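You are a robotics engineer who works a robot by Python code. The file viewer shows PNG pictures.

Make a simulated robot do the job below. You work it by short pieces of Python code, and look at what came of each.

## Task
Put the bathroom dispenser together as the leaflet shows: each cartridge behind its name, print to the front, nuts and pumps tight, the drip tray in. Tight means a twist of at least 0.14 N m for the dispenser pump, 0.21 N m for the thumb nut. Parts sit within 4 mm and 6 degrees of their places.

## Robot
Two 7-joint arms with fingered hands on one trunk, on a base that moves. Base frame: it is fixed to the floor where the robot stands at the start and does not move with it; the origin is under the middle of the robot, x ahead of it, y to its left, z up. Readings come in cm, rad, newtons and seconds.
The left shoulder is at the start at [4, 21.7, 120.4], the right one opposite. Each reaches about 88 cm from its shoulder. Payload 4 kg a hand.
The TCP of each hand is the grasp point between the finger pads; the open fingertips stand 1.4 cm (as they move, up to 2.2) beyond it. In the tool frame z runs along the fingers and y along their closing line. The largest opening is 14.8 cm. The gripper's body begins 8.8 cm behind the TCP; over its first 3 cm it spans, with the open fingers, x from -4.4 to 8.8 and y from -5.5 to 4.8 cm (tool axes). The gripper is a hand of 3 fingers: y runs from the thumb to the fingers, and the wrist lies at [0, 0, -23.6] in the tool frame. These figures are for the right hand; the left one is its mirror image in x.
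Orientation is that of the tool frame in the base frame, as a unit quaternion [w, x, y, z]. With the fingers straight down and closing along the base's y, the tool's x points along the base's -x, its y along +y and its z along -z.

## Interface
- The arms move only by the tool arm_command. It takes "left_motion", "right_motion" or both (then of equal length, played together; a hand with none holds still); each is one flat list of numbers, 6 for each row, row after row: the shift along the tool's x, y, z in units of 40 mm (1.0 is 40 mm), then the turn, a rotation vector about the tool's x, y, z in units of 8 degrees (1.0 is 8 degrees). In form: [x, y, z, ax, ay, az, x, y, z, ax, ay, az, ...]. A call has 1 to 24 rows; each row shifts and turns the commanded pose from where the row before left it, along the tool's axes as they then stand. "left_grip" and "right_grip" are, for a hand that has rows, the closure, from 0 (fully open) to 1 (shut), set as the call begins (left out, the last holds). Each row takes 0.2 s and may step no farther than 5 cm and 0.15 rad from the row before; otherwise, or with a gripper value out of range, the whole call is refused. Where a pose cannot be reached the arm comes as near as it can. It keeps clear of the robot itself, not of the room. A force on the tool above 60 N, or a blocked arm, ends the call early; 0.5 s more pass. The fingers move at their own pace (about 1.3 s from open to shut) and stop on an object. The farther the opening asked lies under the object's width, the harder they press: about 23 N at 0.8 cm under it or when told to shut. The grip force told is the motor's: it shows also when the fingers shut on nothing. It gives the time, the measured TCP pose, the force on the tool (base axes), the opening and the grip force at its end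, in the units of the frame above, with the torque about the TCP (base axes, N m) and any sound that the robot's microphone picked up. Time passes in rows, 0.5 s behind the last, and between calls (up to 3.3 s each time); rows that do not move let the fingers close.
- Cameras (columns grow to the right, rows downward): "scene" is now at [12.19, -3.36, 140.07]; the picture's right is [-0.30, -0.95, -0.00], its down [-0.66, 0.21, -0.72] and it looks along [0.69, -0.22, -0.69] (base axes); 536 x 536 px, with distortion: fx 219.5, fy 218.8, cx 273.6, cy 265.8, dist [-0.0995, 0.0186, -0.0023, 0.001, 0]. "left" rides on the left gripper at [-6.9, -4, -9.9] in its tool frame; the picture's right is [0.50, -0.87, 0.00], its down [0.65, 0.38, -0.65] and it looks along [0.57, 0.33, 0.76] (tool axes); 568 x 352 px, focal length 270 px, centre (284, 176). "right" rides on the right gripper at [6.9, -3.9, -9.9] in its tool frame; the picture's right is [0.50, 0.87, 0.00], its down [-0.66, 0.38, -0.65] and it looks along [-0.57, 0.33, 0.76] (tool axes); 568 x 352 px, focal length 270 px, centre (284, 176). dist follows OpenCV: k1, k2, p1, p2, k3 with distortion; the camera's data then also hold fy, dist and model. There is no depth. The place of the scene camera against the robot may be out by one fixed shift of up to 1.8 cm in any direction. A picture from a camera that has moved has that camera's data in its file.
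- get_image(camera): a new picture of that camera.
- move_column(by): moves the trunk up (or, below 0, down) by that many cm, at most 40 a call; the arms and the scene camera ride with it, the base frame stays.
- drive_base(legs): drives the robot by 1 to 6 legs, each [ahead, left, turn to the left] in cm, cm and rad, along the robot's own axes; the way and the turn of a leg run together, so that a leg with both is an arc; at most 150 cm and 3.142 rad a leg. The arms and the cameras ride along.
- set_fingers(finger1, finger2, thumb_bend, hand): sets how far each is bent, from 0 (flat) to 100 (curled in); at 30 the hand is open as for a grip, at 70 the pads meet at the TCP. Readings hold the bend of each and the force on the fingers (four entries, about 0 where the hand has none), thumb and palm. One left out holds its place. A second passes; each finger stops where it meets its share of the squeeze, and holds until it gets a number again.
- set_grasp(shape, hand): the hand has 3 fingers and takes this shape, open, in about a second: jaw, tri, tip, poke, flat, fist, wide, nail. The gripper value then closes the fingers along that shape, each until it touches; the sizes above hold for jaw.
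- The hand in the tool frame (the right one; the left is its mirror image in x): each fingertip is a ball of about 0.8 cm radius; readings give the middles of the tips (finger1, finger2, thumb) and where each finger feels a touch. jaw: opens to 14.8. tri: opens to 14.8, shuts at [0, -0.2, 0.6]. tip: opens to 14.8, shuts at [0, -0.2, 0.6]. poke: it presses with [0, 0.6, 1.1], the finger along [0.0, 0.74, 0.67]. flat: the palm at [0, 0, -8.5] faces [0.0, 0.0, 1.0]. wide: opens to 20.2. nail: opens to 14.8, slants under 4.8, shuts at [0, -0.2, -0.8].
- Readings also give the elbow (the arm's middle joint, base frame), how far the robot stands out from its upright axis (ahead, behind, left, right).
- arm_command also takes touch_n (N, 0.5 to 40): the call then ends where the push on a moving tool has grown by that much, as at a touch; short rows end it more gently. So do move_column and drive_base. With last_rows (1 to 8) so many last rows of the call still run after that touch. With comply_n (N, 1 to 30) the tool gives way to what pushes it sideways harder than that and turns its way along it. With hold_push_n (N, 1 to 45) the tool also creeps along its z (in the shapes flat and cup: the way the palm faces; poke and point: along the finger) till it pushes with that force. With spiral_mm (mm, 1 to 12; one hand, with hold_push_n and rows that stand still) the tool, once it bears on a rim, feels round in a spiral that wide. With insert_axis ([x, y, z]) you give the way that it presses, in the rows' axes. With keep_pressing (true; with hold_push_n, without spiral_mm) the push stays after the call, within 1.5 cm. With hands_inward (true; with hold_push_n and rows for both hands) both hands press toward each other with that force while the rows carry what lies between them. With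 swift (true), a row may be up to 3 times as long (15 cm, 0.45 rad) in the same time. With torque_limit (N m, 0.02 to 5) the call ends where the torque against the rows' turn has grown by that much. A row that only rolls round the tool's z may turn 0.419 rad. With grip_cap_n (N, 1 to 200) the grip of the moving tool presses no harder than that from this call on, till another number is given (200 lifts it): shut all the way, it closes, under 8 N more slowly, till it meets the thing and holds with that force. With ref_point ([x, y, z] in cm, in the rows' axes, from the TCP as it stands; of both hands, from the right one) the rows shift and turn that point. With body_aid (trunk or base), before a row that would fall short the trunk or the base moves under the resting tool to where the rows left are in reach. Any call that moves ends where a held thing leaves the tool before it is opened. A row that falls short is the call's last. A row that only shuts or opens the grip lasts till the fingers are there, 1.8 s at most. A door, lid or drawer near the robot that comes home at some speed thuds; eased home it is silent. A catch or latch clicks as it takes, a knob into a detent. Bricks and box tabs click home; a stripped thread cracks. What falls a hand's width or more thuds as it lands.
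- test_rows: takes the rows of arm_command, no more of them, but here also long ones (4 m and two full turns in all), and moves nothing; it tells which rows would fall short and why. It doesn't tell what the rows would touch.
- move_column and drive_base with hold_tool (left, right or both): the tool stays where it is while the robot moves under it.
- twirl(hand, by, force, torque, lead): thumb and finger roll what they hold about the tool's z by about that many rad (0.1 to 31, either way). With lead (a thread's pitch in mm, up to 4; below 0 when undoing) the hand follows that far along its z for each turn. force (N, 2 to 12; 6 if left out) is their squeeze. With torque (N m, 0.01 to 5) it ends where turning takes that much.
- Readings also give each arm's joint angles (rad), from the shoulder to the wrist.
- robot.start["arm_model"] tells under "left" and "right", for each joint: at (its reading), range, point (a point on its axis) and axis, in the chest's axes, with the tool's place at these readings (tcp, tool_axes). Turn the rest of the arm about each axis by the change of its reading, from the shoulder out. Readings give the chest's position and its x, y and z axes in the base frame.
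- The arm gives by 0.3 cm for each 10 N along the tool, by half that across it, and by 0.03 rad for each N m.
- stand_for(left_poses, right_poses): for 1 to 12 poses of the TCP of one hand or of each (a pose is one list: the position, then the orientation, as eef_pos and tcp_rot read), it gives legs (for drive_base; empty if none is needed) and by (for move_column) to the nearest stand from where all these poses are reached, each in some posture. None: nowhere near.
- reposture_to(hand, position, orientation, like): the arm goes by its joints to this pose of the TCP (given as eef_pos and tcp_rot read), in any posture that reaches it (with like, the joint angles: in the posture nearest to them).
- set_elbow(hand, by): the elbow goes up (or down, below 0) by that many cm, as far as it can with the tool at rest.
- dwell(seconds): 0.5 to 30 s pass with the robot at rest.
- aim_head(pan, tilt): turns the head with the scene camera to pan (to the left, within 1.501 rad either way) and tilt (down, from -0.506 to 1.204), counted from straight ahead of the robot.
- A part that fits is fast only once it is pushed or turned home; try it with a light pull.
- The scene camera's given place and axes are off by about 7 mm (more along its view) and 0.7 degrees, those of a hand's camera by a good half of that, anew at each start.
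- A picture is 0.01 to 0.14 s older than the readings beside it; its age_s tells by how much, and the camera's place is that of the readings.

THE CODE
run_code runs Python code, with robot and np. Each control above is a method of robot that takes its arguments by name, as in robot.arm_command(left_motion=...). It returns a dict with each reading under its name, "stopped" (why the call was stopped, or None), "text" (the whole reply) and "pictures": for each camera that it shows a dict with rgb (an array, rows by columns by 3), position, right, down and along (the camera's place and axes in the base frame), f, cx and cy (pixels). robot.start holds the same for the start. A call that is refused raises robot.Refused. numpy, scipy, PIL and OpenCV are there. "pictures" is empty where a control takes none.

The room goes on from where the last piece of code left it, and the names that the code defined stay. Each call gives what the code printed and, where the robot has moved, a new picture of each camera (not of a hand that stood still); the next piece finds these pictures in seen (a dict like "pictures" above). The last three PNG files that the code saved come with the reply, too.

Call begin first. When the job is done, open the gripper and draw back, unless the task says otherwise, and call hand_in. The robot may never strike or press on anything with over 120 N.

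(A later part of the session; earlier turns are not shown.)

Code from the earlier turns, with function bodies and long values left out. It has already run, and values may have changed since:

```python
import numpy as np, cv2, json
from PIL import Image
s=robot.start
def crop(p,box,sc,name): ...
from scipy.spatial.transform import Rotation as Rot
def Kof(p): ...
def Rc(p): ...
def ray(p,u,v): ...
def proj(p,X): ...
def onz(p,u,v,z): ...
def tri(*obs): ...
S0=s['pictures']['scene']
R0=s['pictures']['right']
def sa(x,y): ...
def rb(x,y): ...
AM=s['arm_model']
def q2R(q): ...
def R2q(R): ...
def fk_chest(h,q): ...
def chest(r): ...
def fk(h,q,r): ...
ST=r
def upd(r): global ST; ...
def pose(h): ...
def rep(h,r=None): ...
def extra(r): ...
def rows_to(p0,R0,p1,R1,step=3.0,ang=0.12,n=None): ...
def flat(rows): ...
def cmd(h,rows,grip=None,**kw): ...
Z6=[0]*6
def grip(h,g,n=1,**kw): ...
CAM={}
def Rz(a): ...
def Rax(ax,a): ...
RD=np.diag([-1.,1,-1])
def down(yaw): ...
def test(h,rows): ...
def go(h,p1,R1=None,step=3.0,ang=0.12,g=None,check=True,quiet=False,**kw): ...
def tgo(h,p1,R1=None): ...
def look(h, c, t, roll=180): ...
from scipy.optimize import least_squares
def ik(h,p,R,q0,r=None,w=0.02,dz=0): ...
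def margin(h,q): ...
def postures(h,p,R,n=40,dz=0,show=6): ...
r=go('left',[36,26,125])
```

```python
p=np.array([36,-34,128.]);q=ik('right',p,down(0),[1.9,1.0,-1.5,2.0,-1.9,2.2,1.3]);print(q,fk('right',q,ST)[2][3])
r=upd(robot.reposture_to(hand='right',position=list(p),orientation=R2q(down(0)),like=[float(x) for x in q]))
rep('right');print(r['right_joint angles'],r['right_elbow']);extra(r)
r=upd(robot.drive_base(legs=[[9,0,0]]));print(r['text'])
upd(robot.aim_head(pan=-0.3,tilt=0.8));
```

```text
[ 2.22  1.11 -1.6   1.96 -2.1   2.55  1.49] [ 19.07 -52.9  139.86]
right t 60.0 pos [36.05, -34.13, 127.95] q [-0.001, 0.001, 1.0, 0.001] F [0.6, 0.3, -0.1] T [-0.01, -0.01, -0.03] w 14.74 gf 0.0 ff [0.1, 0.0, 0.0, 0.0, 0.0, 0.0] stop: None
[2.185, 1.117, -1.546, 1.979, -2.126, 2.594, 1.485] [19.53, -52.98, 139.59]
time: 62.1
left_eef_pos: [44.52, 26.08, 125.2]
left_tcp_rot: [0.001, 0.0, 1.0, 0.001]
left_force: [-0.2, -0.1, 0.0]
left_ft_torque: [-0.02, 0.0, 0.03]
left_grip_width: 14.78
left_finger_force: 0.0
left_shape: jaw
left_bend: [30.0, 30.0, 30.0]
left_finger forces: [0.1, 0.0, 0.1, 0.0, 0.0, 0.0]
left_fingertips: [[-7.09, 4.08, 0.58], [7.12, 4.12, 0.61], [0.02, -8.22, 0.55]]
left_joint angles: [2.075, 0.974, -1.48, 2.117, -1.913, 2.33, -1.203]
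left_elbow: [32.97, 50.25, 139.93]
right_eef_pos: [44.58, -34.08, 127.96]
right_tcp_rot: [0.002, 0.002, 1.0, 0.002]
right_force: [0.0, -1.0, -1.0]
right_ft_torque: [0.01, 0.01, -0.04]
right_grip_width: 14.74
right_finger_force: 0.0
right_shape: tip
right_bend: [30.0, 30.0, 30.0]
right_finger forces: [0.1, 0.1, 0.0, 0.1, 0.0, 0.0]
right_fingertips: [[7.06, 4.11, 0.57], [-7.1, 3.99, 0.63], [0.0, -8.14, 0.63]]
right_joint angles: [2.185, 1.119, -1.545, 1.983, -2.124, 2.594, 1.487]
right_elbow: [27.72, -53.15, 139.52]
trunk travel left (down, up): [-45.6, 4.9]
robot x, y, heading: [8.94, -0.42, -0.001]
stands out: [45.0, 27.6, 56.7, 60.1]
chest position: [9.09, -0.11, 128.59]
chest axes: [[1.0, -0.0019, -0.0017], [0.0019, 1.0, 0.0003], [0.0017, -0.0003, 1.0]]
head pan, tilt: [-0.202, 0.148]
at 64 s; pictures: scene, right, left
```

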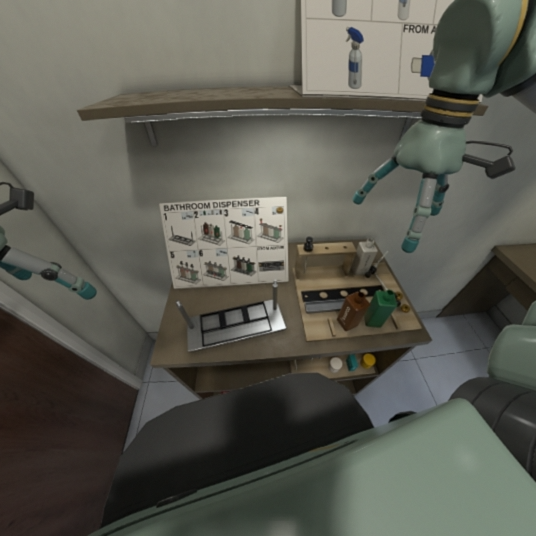

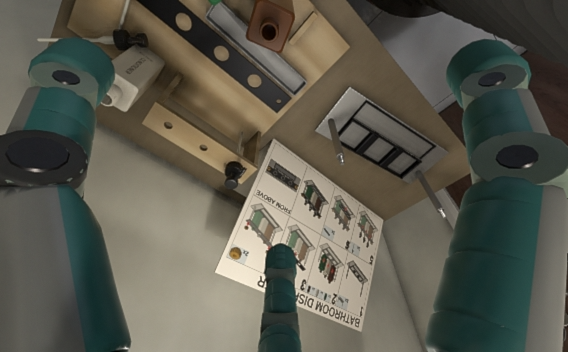

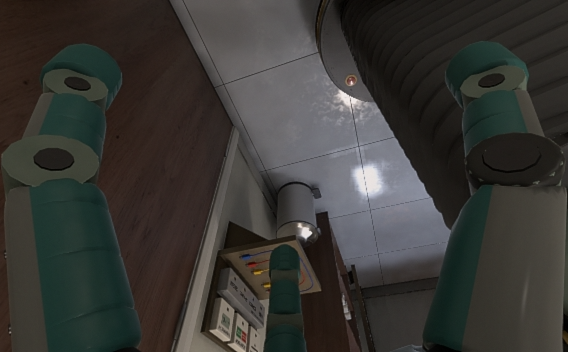

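```python
def img(c): return robot.get_image(camera=c)['pictures'][c]
def rot180(p): return p['rgb'][::-1,::-1].copy()
def planeview(p,O,ux,uy,W,H,res):
    # O: top-left 3D; ux,uy unit vectors; W,H cm; res px/cm
    xs=(np.arange(int(W*res))+.5)/res;ys=(np.arange(int(H*res))+.5)/res
    X=np.array(O,float)[None,None]+xs[None,:,None]*np.array(ux)[None,None]+ys[:,None,None]*np.array(uy)[None,None]
    c=(X.reshape(-1,3)-p['position'])@Rc(p).T
    if 'dist' in p: uv=proj(p,X.reshape(-1,3))
    else: uv=c[:,:2]/c[:,2:]*p['f']+[p['cx'],p['cy']]
    uv[c[:,2]<=0]=-100
    uv=uv.reshape(len(ys),len(xs),2).astype(np.float32)
    return cv2.remap(p['rgb'],uv[...,0],uv[...,1],cv2.INTER_CUBIC)
def save(a,n): Image.fromarray(a).save(n)
p,R=look('right',np.array([55,-9,119.]),[76,-12,103],180);print(p,R)
tgo('right',p,R)
r=go('right',p,R)
L1=img('right');crop(rot180(L1),(60,0,508,352),2.8,'a.png')
```

```text
[ 64.71 -10.45 110.96] [[-0.77  0.61  0.21]
 [ 0.62  0.79 -0.03]
 [-0.18  0.11 -0.98]]
every row is in reach
right fingertips at the last pose, as now bent (base frame): [[61.9, -2.7, 109.6], [72.8, -11.5, 112.1], [59.9, -16.8, 109.5]]
right at [ 64.8   -9.98 111.01] err [0.09 0.47 0.05] ang 0.2 F [-0.6, -0.2, 0.3] w 14.74 q [1.546, 0.428, -1.354, 1.663, -2.527, 2.145, 2.688] el [47.2, -34.05, 128.64] stop None
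at 67 s; pictures: scene, right, a.png
```

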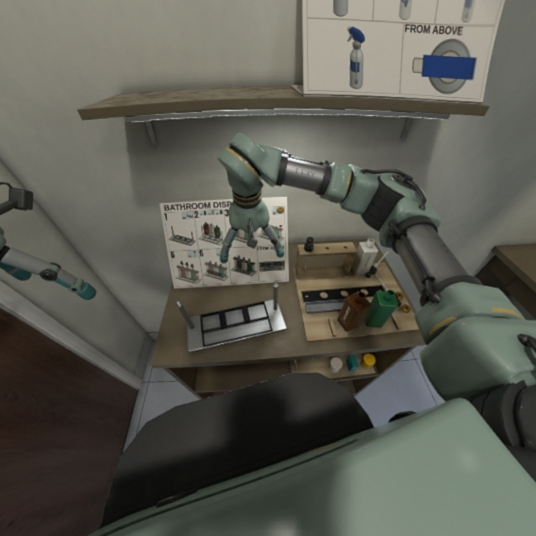

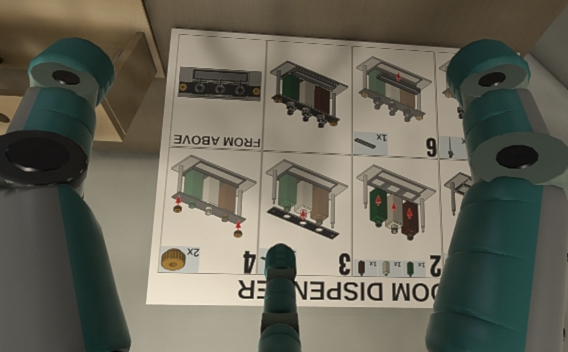

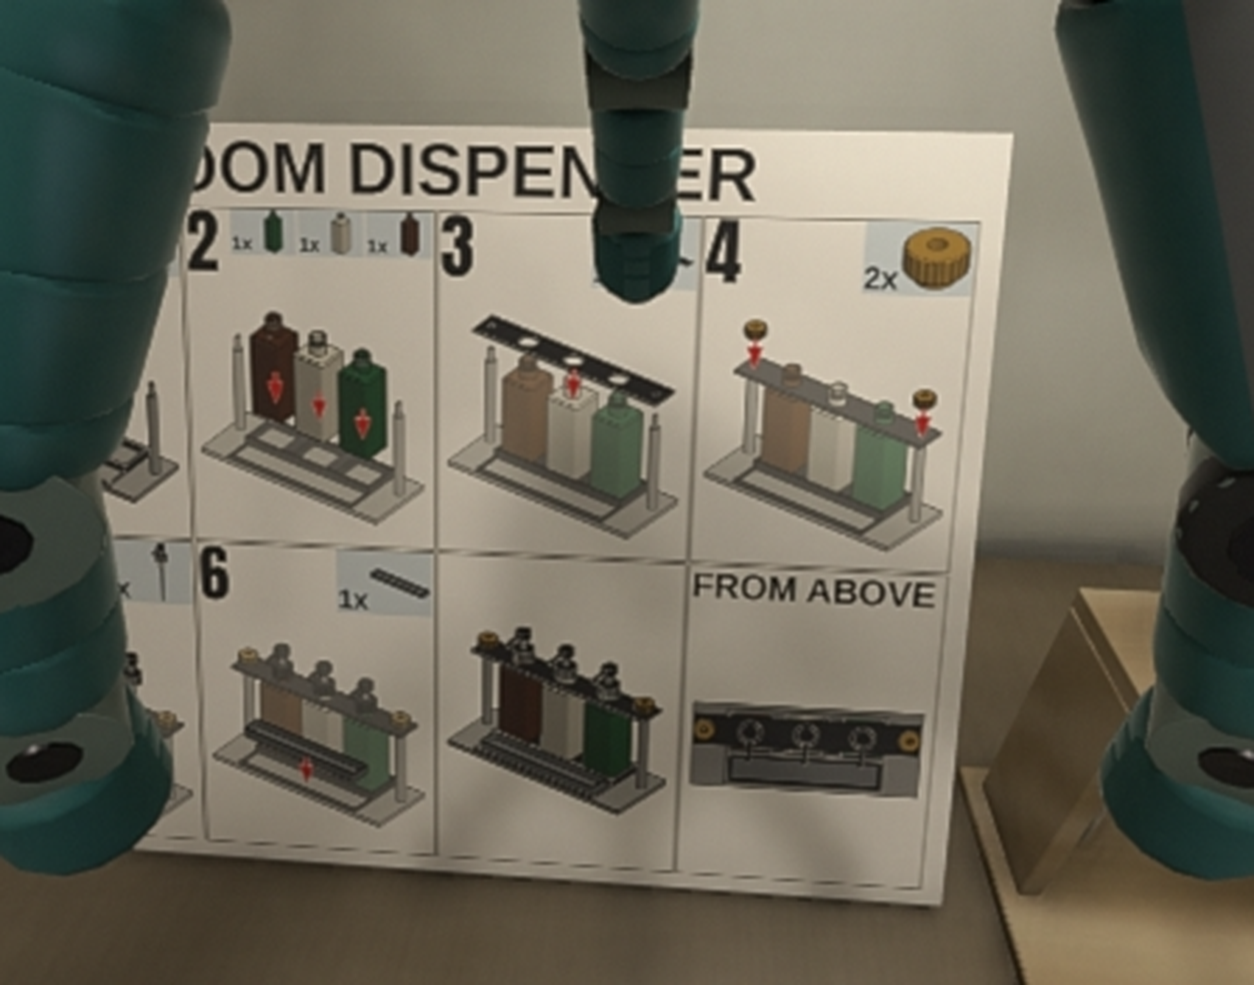

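```python
p,R=look('right',np.array([57,-14,115.]),[78,-17,101],180)
R2=R
r=go('right',p,R)
L2=img('right')
LO=np.array([76.8,16.9,86.7]);LR=np.array([67.8,-23.3,86.7]);LT=np.array([82.04,-26.51,112.72])
ux=(LR-LO)/np.linalg.norm(LR-LO);uy=(LR-LT);Hh=np.linalg.norm(uy);uy/=Hh
TL=LO-uy*Hh
save(planeview(L2,TL+ux*19+uy*14,ux,uy,24,17,55),'a.png')
p,R=look('right',np.array([59,3,118.]),[80,5,104],180)
print(p);tgo('right',p,R)
```

```text
right at [ 67.01 -15.77 107.45] err [-0.18 -0.25 -0.14] ang 0.2 F [0.3, -0.2, 0.2] w 14.74 q [1.468, 0.55, -1.356, 1.684, -2.581, 2.025, 2.646] el [45.24, -38.28, 126.03] stop None
[ 69.24   3.91 110.56]
every row is in reach
right fingertips at the last pose, as now bent (base frame): [[65.0, 10.5, 109.1], [77.4, 4.5, 112.3], [66.3, -3.6, 109.0]]
at 68 s; pictures: scene, right, a.png
```

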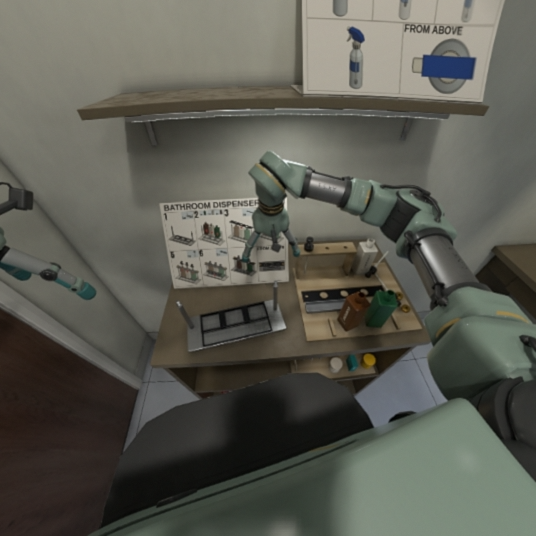

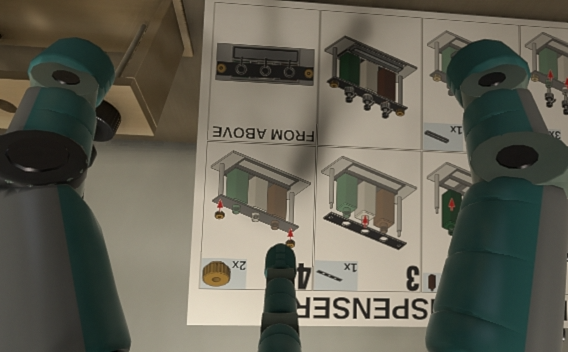

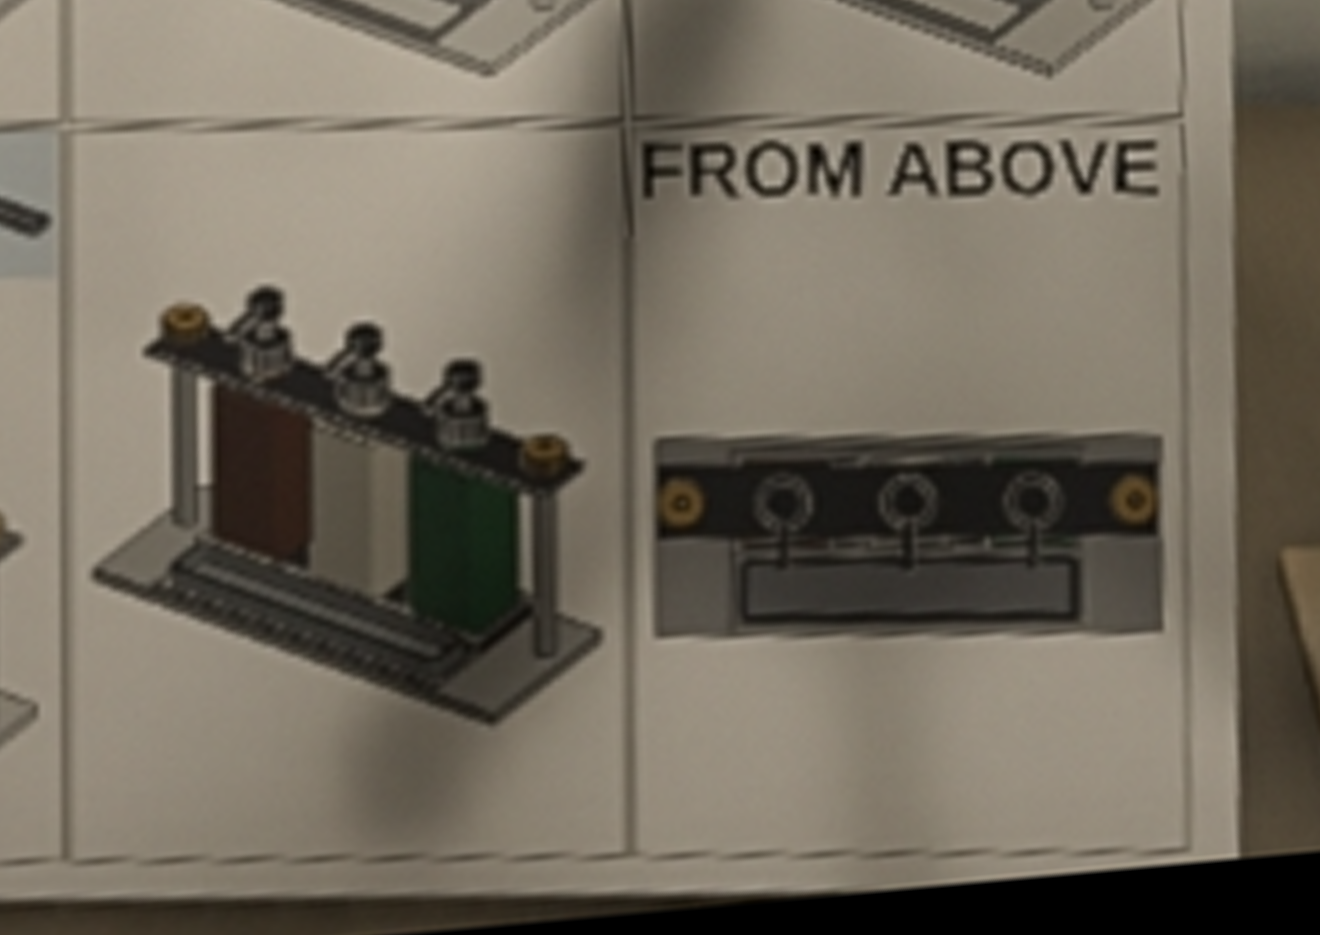

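```python
r=go('right',p,R)
L3=img('right')
save(planeview(L3,TL,ux,uy,24,30,38),'a.png')
p,R=look('right',np.array([39,-2,115.]),[60,-2,94],180)
print(p,R);tgo('right',p,R)
```

```text
right at [ 69.52   4.03 110.64] err [0.28 0.12 0.08] ang 0.4 F [0.6, 0.1, 0.2] w 14.74 q [1.559, 0.061, -1.375, 1.25, -2.531, 1.979, 2.505] el [49.4, -21.02, 129.11] stop None
[ 47.61  -2.06 105.67] [[-0.86  0.5   0.07]
 [ 0.5   0.87  0.  ]
 [-0.06  0.04 -1.  ]]
every row is in reach
right fingertips at the last pose, as now bent (base frame): [[43.5, 4.8, 104.7], [55.8, -2.3, 105.7], [43.5, -9.4, 104.7]]
at 70 s; pictures: scene, right, a.png
```

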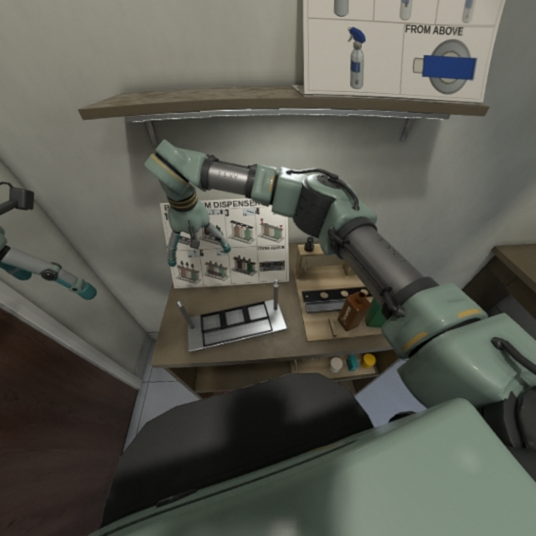

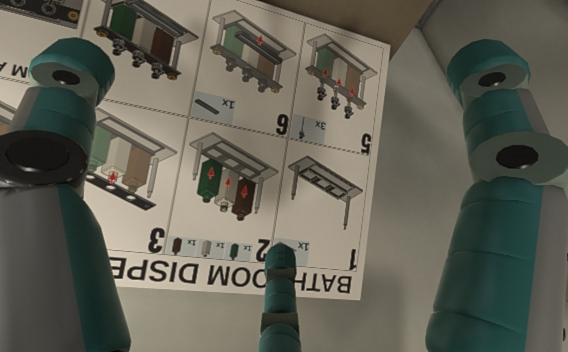

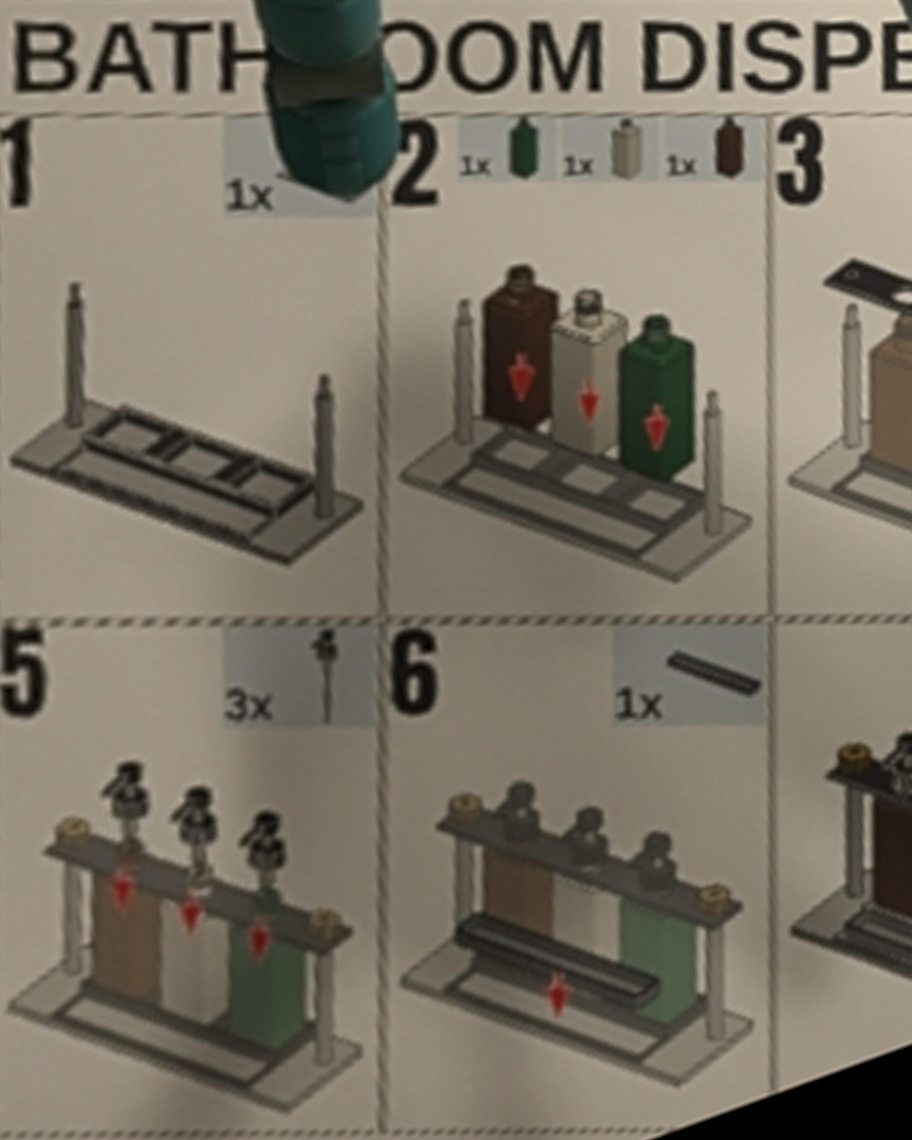

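```python
r=go('right',[52,-2,110],R)
B0=img('right')
r=go('right',p,R)
B1=img('right')
r=go('right',[47,-2,96],R)
B2=img('right')
crop(rot180(B1),(60,100,508,352),2.8,'a.png');crop(rot180(B2),(60,100,508,352),2.8,'b.png')
```

```text
right at [ 51.84  -2.05 110.01] err [-0.16 -0.05  0.01] ang 0.4 F [-0.4, 0.2, 0.3] w 14.74 q [1.508, 0.29, -1.325, 1.95, -2.454, 2.283, 2.902] el [48.68, -29.57, 127.36] stop None
right at [ 47.71  -2.38 105.59] err [ 0.1  -0.32 -0.08] ang 0.3 F [0.0, 0.2, -0.5] w 14.74 q [1.4, 0.298, -1.351, 2.107, -2.525, 2.276, 3.037] el [48.3, -29.91, 123.46] stop None
right at [47.09 -1.96 96.  ] err [0.09 0.04 0.  ] ang 0.5 F [0.5, 0.7, 0.5] w 14.74 q [1.197, 0.302, -1.454, 2.08, -2.73, 2.183, 3.037] el [46.45, -29.63, 115.96] stop None
at 75 s; pictures: scene, right, a.png, b.png
```

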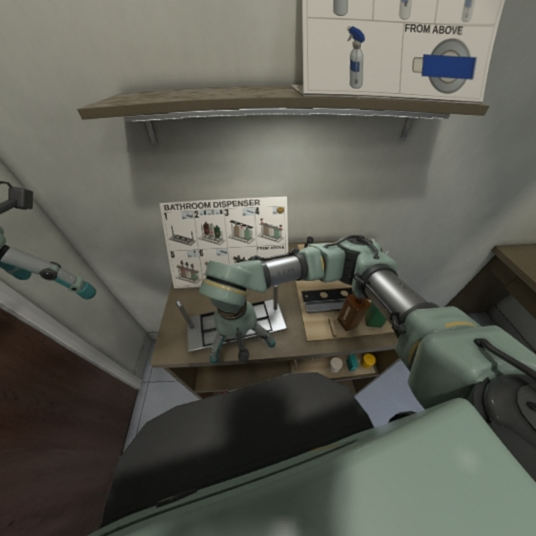

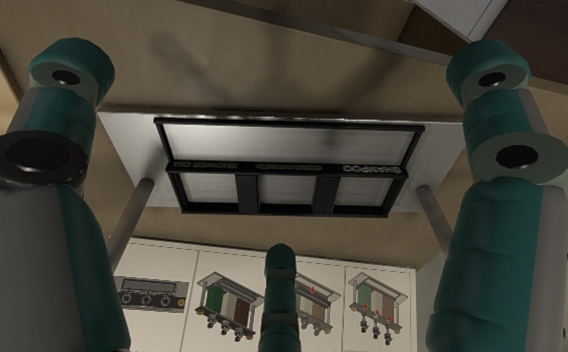

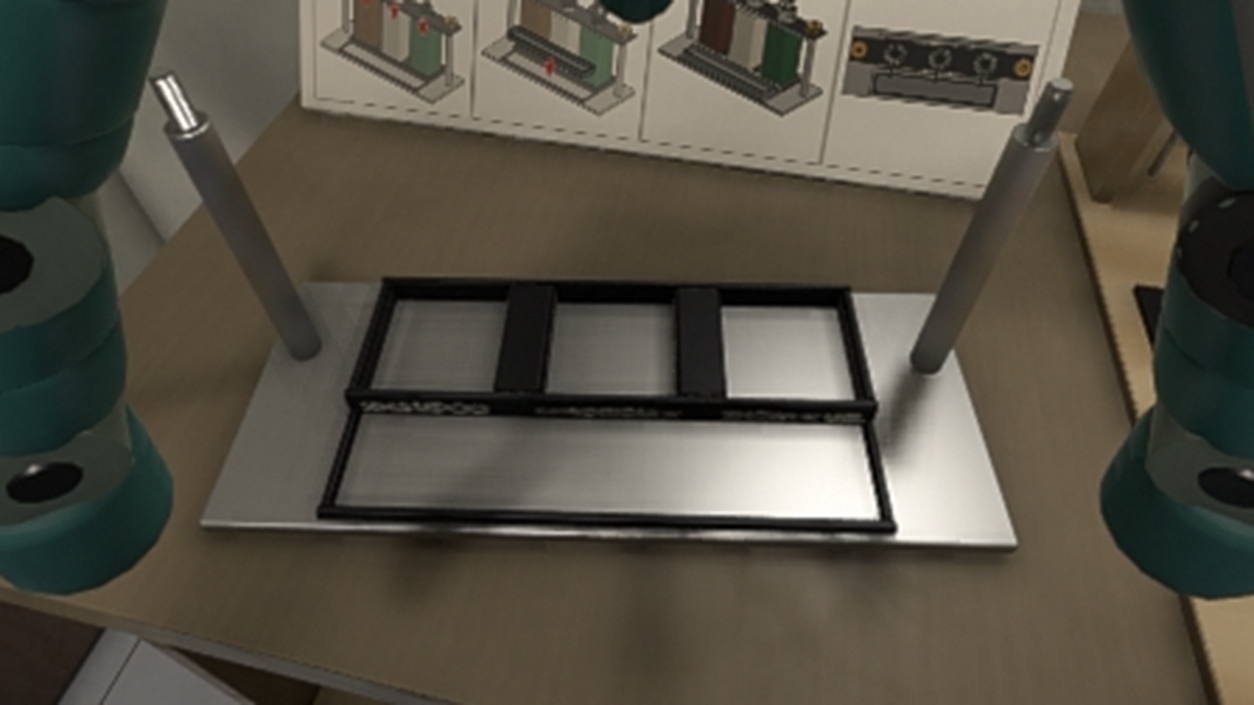

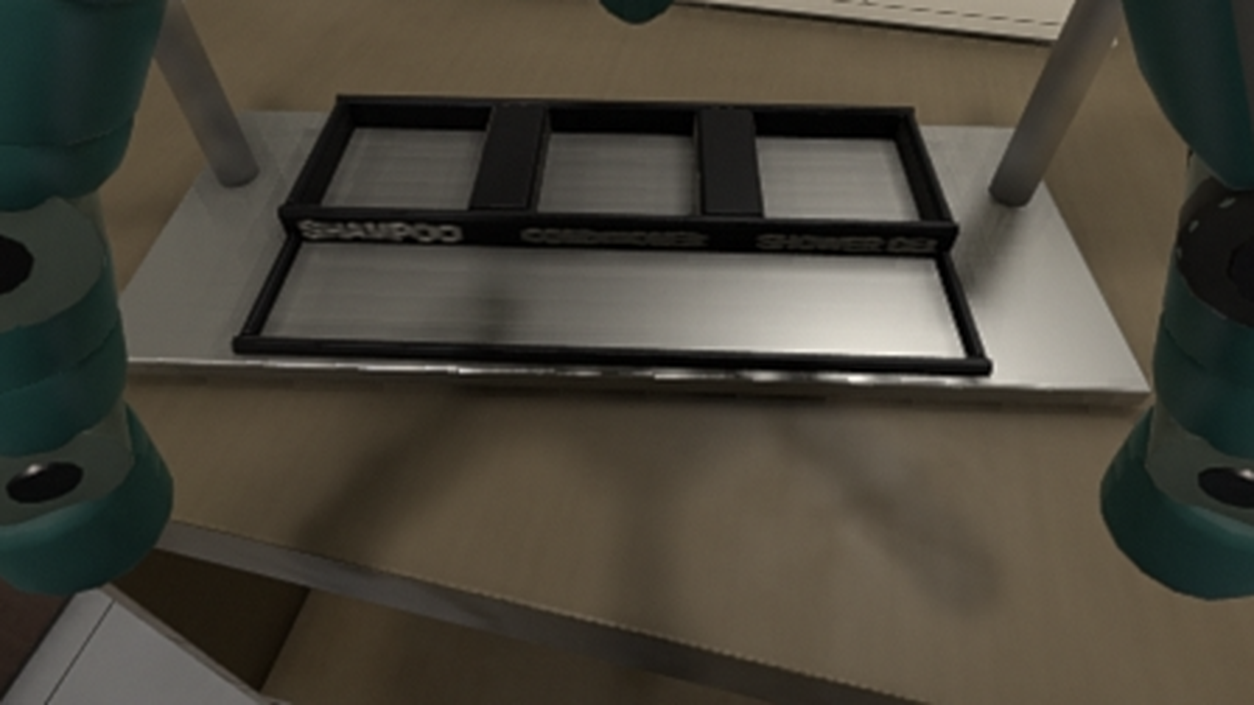

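```python
r=go('right',[47,-2,110],R)
upd(robot.set_grasp(shape='wide',hand='right'))
VB=[]
def snap(h):
    r=robot.get_image(camera=h);P=r['pictures'][h];P['tool']=pose(h);return P
for yaw in(-20,15,60,105,150,195,240):
    hd=np.radians(yaw+30);pt=np.array([56-5.5*np.cos(hd),-2-5.5*np.sin(hd),111])
    r=go('right',pt,down(yaw),quiet=True)
    if r['stopped']:break
    r=upd(robot.dwell(seconds=0.5))
    P=snap('right');VB.append(P);pp,RR=P['tool'];print(yaw,RR.T@(P['position']-pp),r['right_joint angles'],r['right_elbow'])
def sheet(ims,nc):
    ims=list(ims)
    while len(ims)%nc: ims.append(np.zeros_like(ims[0]))
    return np.vstack([np.hstack(ims[i:i+nc]) for i in range(0,len(ims),nc)])
save(sheet([v['rgb'] for v in VB],2),'a.png')
```

```text
right at [ 46.88  -2.01 110.04] err [-0.12 -0.01  0.04] ang 0.2 F [-0.4, 0.2, -0.4] w 14.74 q [1.466, 0.269, -1.271, 2.119, -2.498, 2.391, 3.012] el [48.73, -28.88, 125.64] stop None
-20 [ 6.99 -3.99 -9.82] [1.511, 0.309, -1.29, 1.943, -2.377, 2.311, 2.7] [48.54, -30.32, 127.23]
15 [ 7.01 -3.82 -9.93] [1.576, 0.398, -1.381, 1.934, -2.269, 2.18, 2.08] [47.52, -33.28, 129.93]
60 [  6.82  -3.9  -10.04] [1.669, 0.426, -1.52, 1.805, -2.131, 2.009, 1.246] [47.0, -33.95, 132.57]
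105 [ 6.94 -3.99 -9.95] [1.751, 0.349, -1.632, 1.609, -2.019, 1.906, 0.375] [47.74, -31.27, 134.45]
150 [  6.92  -3.87 -10.06] [1.791, 0.229, -1.712, 1.459, -1.92, 1.819, -0.415] [48.59, -27.0, 135.99]
195 [ 6.78 -4.13 -9.99] [1.824, 0.148, -1.749, 1.459, -1.847, 1.749, -1.096] [48.38, -24.14, 137.35]
240 [  7.01  -3.93 -10.03] [1.869, 0.122, -1.772, 1.588, -1.792, 1.691, -1.721] [48.19, -23.35, 138.74]
at 93 s; pictures: scene, right, a.png
```

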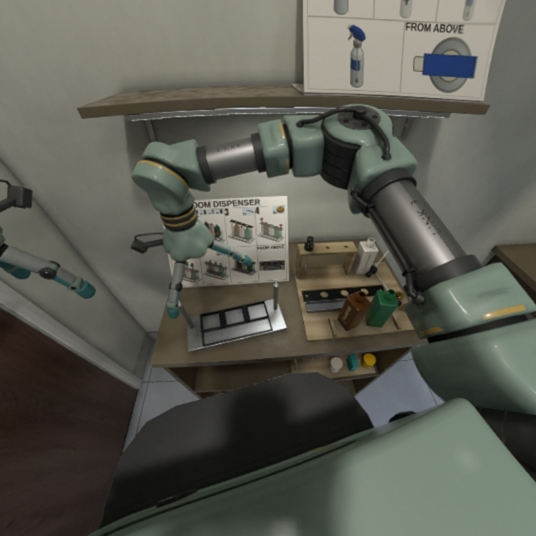

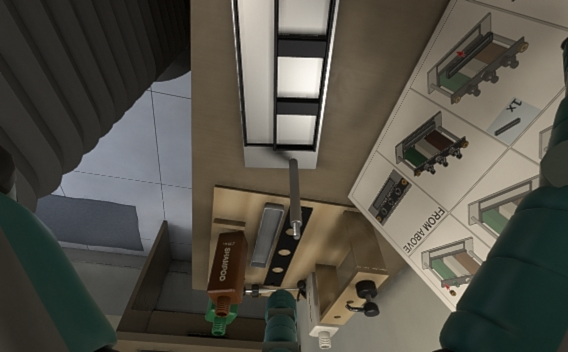

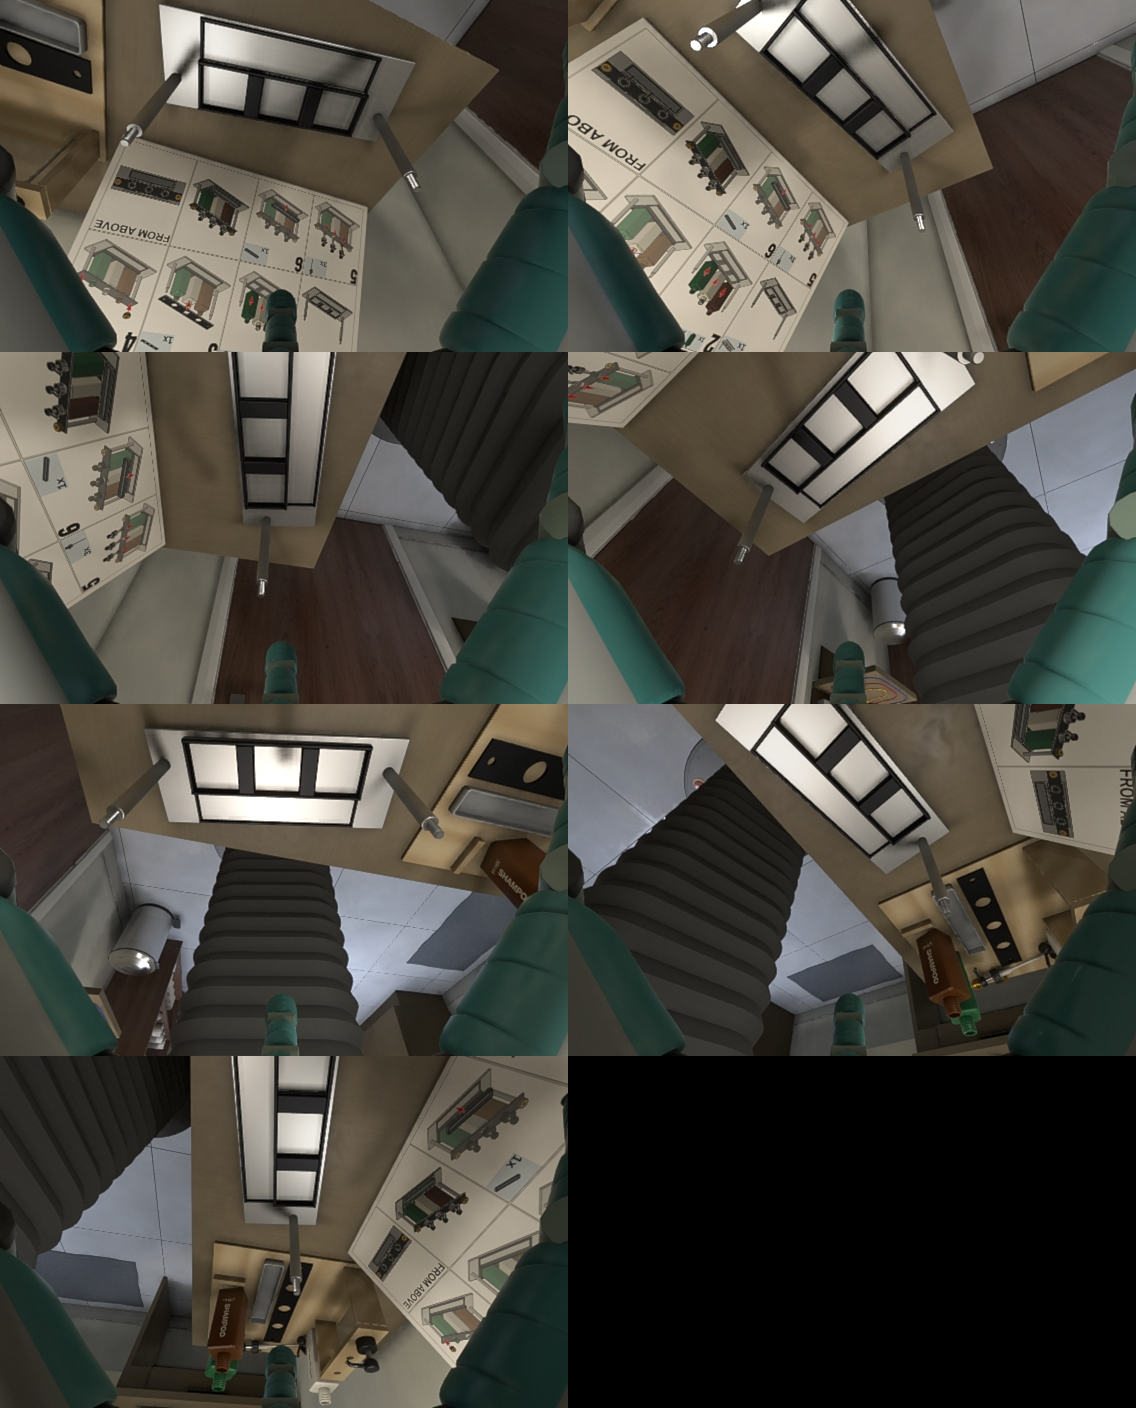

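```python
VIEWS=[L1,L2,L3,B0,B1,B2]+VB+[R0]
def gray(a): return cv2.cvtColor(a,cv2.COLOR_RGB2GRAY).astype(np.float32)
RES=14
def leaf_tracks(views,refs):
    rect=[planeview(v,TL-ux*2-uy*2,ux,uy,46,34,RES) for v in views]
    rr=[planeview(v,TL-ux*2-uy*2,ux,uy,46,34,RES) for v in refs]
    def bad(a):
        a=a.astype(int);return ((a[...,1]-a[...,0]>8)&(a[...,2]-a[...,0]>8))|(a.sum(2)==0)
    tracks=[];hw=20;sr=16
    for ri,ref in enumerate(rr):
        g=cv2.GaussianBlur(gray(ref),(0,0),1.0);m=cv2.dilate(bad(ref).astype(np.uint8),np.ones((55,55)))==0
        mm=np.zeros_like(m);mm[(2*RES+hw):(31*RES-hw+10),(2*RES+hw):(43*RES-hw)]=True
        pts=cv2.goodFeaturesToTrack(g,40,0.03,35,mask=(m&mm).astype(np.uint8),blockSize=15)
        for x,y in pts[:,0].astype(int):
            T=g[y-hw:y+hw+1,x-hw:x+hw+1];tr={}
            for vi,a in enumerate(rect):
                if y-hw-sr<0 or x-hw-sr<0: continue
                W=cv2.GaussianBlur(gray(a),(0,0),1.0)[y-hw-sr:y+hw+sr+1,x-hw-sr:x+hw+sr+1]
                if W.shape!=(2*(hw+sr)+1,)*2: continue
                cc=cv2.matchTemplate(W,T,cv2.TM_CCOEFF_NORMED);j,i=np.unravel_index(cc.argmax(),cc.shape)
                if cc.max()<0.9 or min(i,j)==0 or max(i,j)==2*sr: continue
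                di=(cc[j,i-1]-cc[j,i+1])/(2*(cc[j,i-1]-2*cc[j,i]+cc[j,i+1]));dj=(cc[j-1,i]-cc[j+1,i])/(2*(cc[j-1,i]-2*cc[j,i]+cc[j+1,i]))
                X=TL-ux*2-uy*2+ux*(x+i+di-sr+.5)/RES+uy*(y+j+dj-sr+.5)/RES
                tr[vi]=proj(views[vi],X)[0]
            tracks.append(tr)
    return tracks
TRK=leaf_tracks(VIEWS,[L2,L3,VB[0]])
print(len(TRK),[sum(vi in t for t in TRK) for vi in range(len(VIEWS))])
def crops(views,X,hw=12,sc=6):
    ims=[];org=[]
    for v in views:
        c=(np.array(X)-v['position'])@v['along'];u=proj(v,X)[0];H,W=v['rgb'].shape[:2]
        if c<0 or not(0<=u[0]<W and 0<=u[1]<H): ims.append(np.zeros((2*hw*sc,2*hw*sc,3),np.uint8));org.append(None);continue
        M=np.array([[1/sc,0,u[0]-hw],[0,1/sc,u[1]-hw]])
        a=cv2.warpAffine(v['rgb'],M,(2*hw*sc,2*hw*sc),flags=cv2.INTER_CUBIC|cv2.WARP_INVERSE_MAP)
        cv2.circle(a,(hw*sc,hw*sc),2,(255,0,0),-1);a[0]=255;a[:,0]=255
        ims.append(a);org.append(u-hw)
    return ims,org
PTS={'FR':[50.1,-16.2,87.2],'FL':[50.6,12.6,87.2],'BR':[61.3,-16.4,87.2],'BL':[61.8,12.4,87.2],'PR':[57.6,-15.07,101.6],'PL':[57.9,10.8,101.6]}
SEL=[4]+list(range(6,13))
ORG={};allim=[]
for n,X in PTS.items():
    ims,ORG[n]=crops([VIEWS[i] for i in SEL],X);allim+=ims
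save(sheet(allim,8),'a.png')
```

```text
116 [87, 69, 79, 85, 71, 33, 89, 78, 40, 5, 0, 13, 47, 68]
at 93 s; pictures: a.png
```

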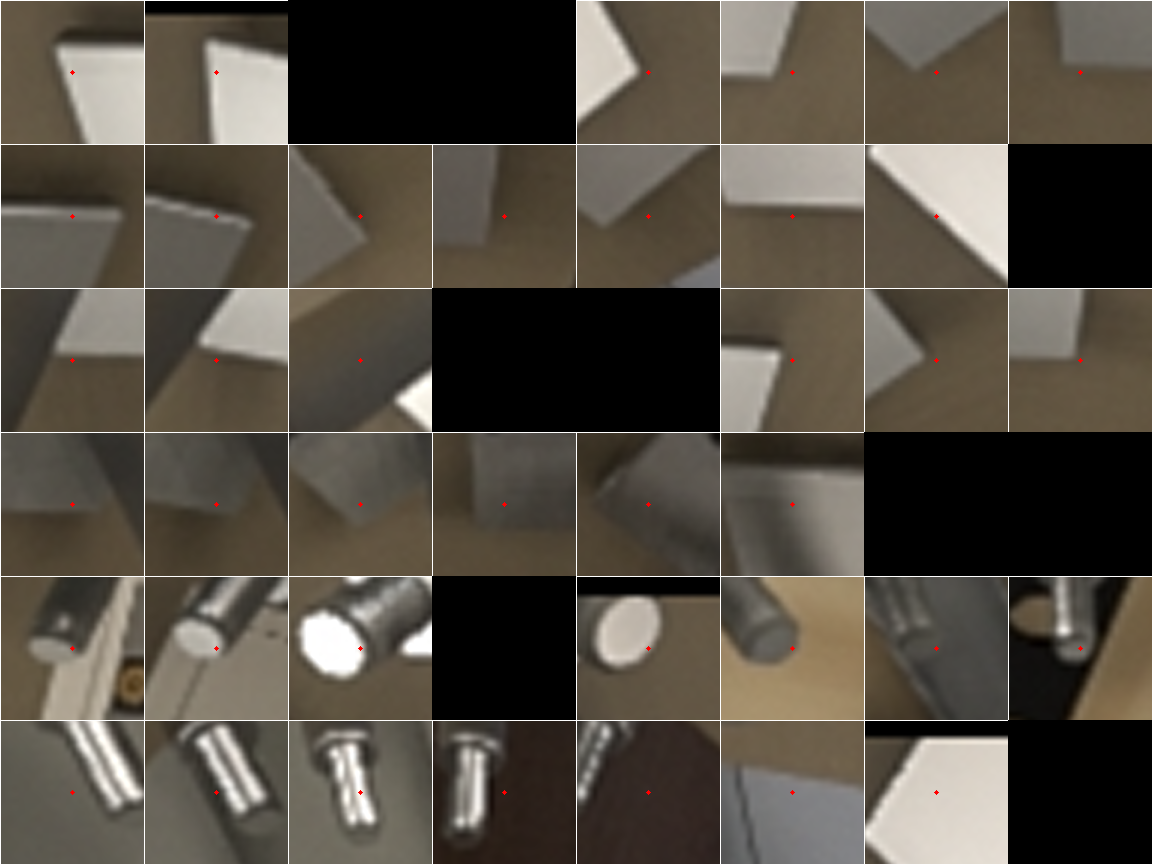

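```python
man={'FR':{0:(56,45),1:(207,41),4:(640,71),5:(773,77),6:(916,70),7:(1062,65)},
'FL':{0:(122,213),1:(251,223),2:(368,240),3:(486,246),4:(603,227)},
'BR':{5:(782,351),6:(925,356),7:(1077,358)},
'BL':{1:(238,513),2:(358,527),3:(476,527),4:(595,492)},
'PR':{0:(53,647),1:(198,638),2:(332,644),4:(628,630),5:(772,643),6:(920,643),7:(1073,648)},
'PL':{1:(257,817),2:(362,833),3:(465,835)}}
MT=[{SEL[c]:ORG[n][c]+np.array([x%144,y%144])/6 for c,(x,y) in d.items()} for n,d in man.items()]
def corr(P,d):
    Q=dict(P);R=Rc(P).T;U,_,Vt=np.linalg.svd(R);R=U@Vt
    Q['position']=np.array(P['position'])+R@d[:3];R=R@Rot.from_rotvec(d[3:6]).as_matrix()
    Q['right'],Q['down'],Q['along']=R.T;return Q
def tri_fast(V,tr):
    A=np.zeros((3,3));b=np.zeros(3)
    for vi,uv in tr.items():
        p=V[vi];d=p['_R']@np.array([(uv[0]-p['cx'])/p['f'],(uv[1]-p['cy'])/p['f'],1]);d/=np.linalg.norm(d)
        M=np.eye(3)-np.outer(d,d);A+=M;b+=M@p['position']
    return np.linalg.solve(A,b)
def resid(V,tracks,wts):
    for v in V: v['_R']=Rc(v).T
    out=[];Xs=[]
    for tr,w in zip(tracks,wts):
        X=tri_fast(V,tr);Xs.append(X)
        for vi,uv in tr.items():
            p=V[vi];c=p['_R'].T@(X-p['position']);out+=list(w*(c[:2]/c[2]*p['f']+[p['cx'],p['cy']]-uv))
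    return np.array(out),Xs
TR=[t for t in TRK if len(t)>=5][::2]+MT;WT=[1]*(len(TR)-6)+[2]*6
f=lambda d:resid([corr(v,d) for v in VIEWS],TR,WT)[0]
print('rms0',f(np.zeros(6)).std())
sol=least_squares(f,np.zeros(6),loss='soft_l1',x_scale=[1,1,1,.02,.02,.02]);print(sol.x[:3],np.degrees(sol.x[3:]),f(sol.x).std())
nv=len(VIEWS)
def f2(x):
    V=[corr(corr(v,x[6+6*i:12+6*i]),x[:6]) for i,v in enumerate(VIEWS)]
    pr=(x[6:].reshape(-1,6)/[.07,.07,.07,.002,.002,.002]).ravel()*0.3
    return np.r_[resid(V,TR,WT)[0],pr]
sol2=least_squares(f2,np.r_[sol.x,np.zeros(6*nv)],loss='soft_l1',x_scale=[1,1,1,.02,.02,.02]*(nv+1),max_nfev=12)
x=sol2.x;print(x[:3],np.degrees(x[3:6]),f2(x)[:-6*nv].std());print(x[6:].reshape(-1,6)*[1,1,1,57.3,57.3,57.3])
V=[corr(corr(v,x[6+6*i:12+6*i]),x[:6]) for i,v in enumerate(VIEWS)]
for n,X in zip(man,resid(V,TR,WT)[1][-6:]): print(n,X)
```

```text
rms0 1.269361483214883
[0.22 0.22 0.09] [ 0.01  0.1  -0.12] 0.675125373457848
[0.21 0.07 0.23] [-0.    0.1  -0.12] 0.3163913903048727
[[ 0.04  0.02  0.01 -0.05  0.02  0.06]
 [-0.02  0.02 -0.05  0.07  0.04  0.07]
 [-0.   -0.01  0.01  0.07 -0.27 -0.06]
 [ 0.01 -0.   -0.03 -0.01  0.06  0.01]
 [ 0.02  0.03  0.   -0.01 -0.03  0.  ]
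 [-0.04  0.02  0.03 -0.02 -0.06  0.01]
 [ 0.02  0.06 -0.06 -0.07  0.01 -0.12]
 [ 0.   -0.01  0.01  0.01  0.06  0.02]
 [ 0.02 -0.08  0.06  0.06  0.   -0.02]
 [-0.03 -0.01  0.04 -0.14  0.04 -0.01]
 [ 0.04 -0.   -0.01  0.04  0.02 -0.07]
 [ 0.    0.01 -0.11  0.04  0.08 -0.01]
 [-0.06 -0.04  0.1  -0.01 -0.    0.02]
 [-0.02 -0.01 -0.01  0.01 -0.02  0.08]]
FR [ 49.92 -16.06  87.15]
FL [50.75 13.69 87.08]
BR [ 61.38 -16.33  87.25]
BL [62.38 13.56 86.67]
PR [ 57.66 -14.93 101.65]
PL [ 58.4   12.01 101.6 ]
at 93 s; pictures: none, as the robot has not moved
```

```python
DELTA={'right':np.array([0.21,0.12,0.18,0,0.0017,-0.0021]),'left':np.zeros(6),'scene':np.zeros(6)}
def snap(h):
    r=robot.get_image(camera=h);P=corr(r['pictures'][h],DELTA[h])
    if h!='scene':P['tool']=pose(h)
    return P
VC=V
def top(p,c,z,W,H,res,yaw=0,grid=1):
    # top view: picture up = +x (rotated by yaw), right = -y
    ex=Rz(yaw)@np.array([1.,0,0]);ey=Rz(yaw)@np.array([0,1.,0])
    O=np.array([c[0],c[1],z])+ex*H/2+ey*W/2
    a=planeview(p,O,-ey,-ex,W,H,res).copy()
    if grid:
        for i in np.arange(-int(W/2/grid),int(W/2/grid)+1):
            for j in np.arange(-int(H/2/grid),int(H/2/grid)+1):
                u=int(round((W/2+i*grid)*res-.5));v=int(round((H/2+j*grid)*res-.5))
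                cv2.circle(a,(u,v),2 if (i%5==0 and j%5==0) else 1,(255,0,0) if (i==0 or j==0) else (0,160,255),-1)
    return a
def gam(a,g=0.6): return (255*(a/255.)**g).astype(np.uint8)
DC=np.array([58.03,-1.46]);DY=-1.6
def D(a,b,z): return np.r_[DC,z]+Rz(DY)@np.array([a,b,0.])
save(sheet([gam(top(VC[i],D(-2,0,0),88.2,32,13,36,DY)) for i in(6,10,5)],1),'a.png')
save(sheet([gam(top(VC[i],D(-2,0,0),87.15,32,13,36,DY)) for i in(8,12,4)],1),'b.png')
```

```text
at 93 s; pictures: a.png, b.png
```

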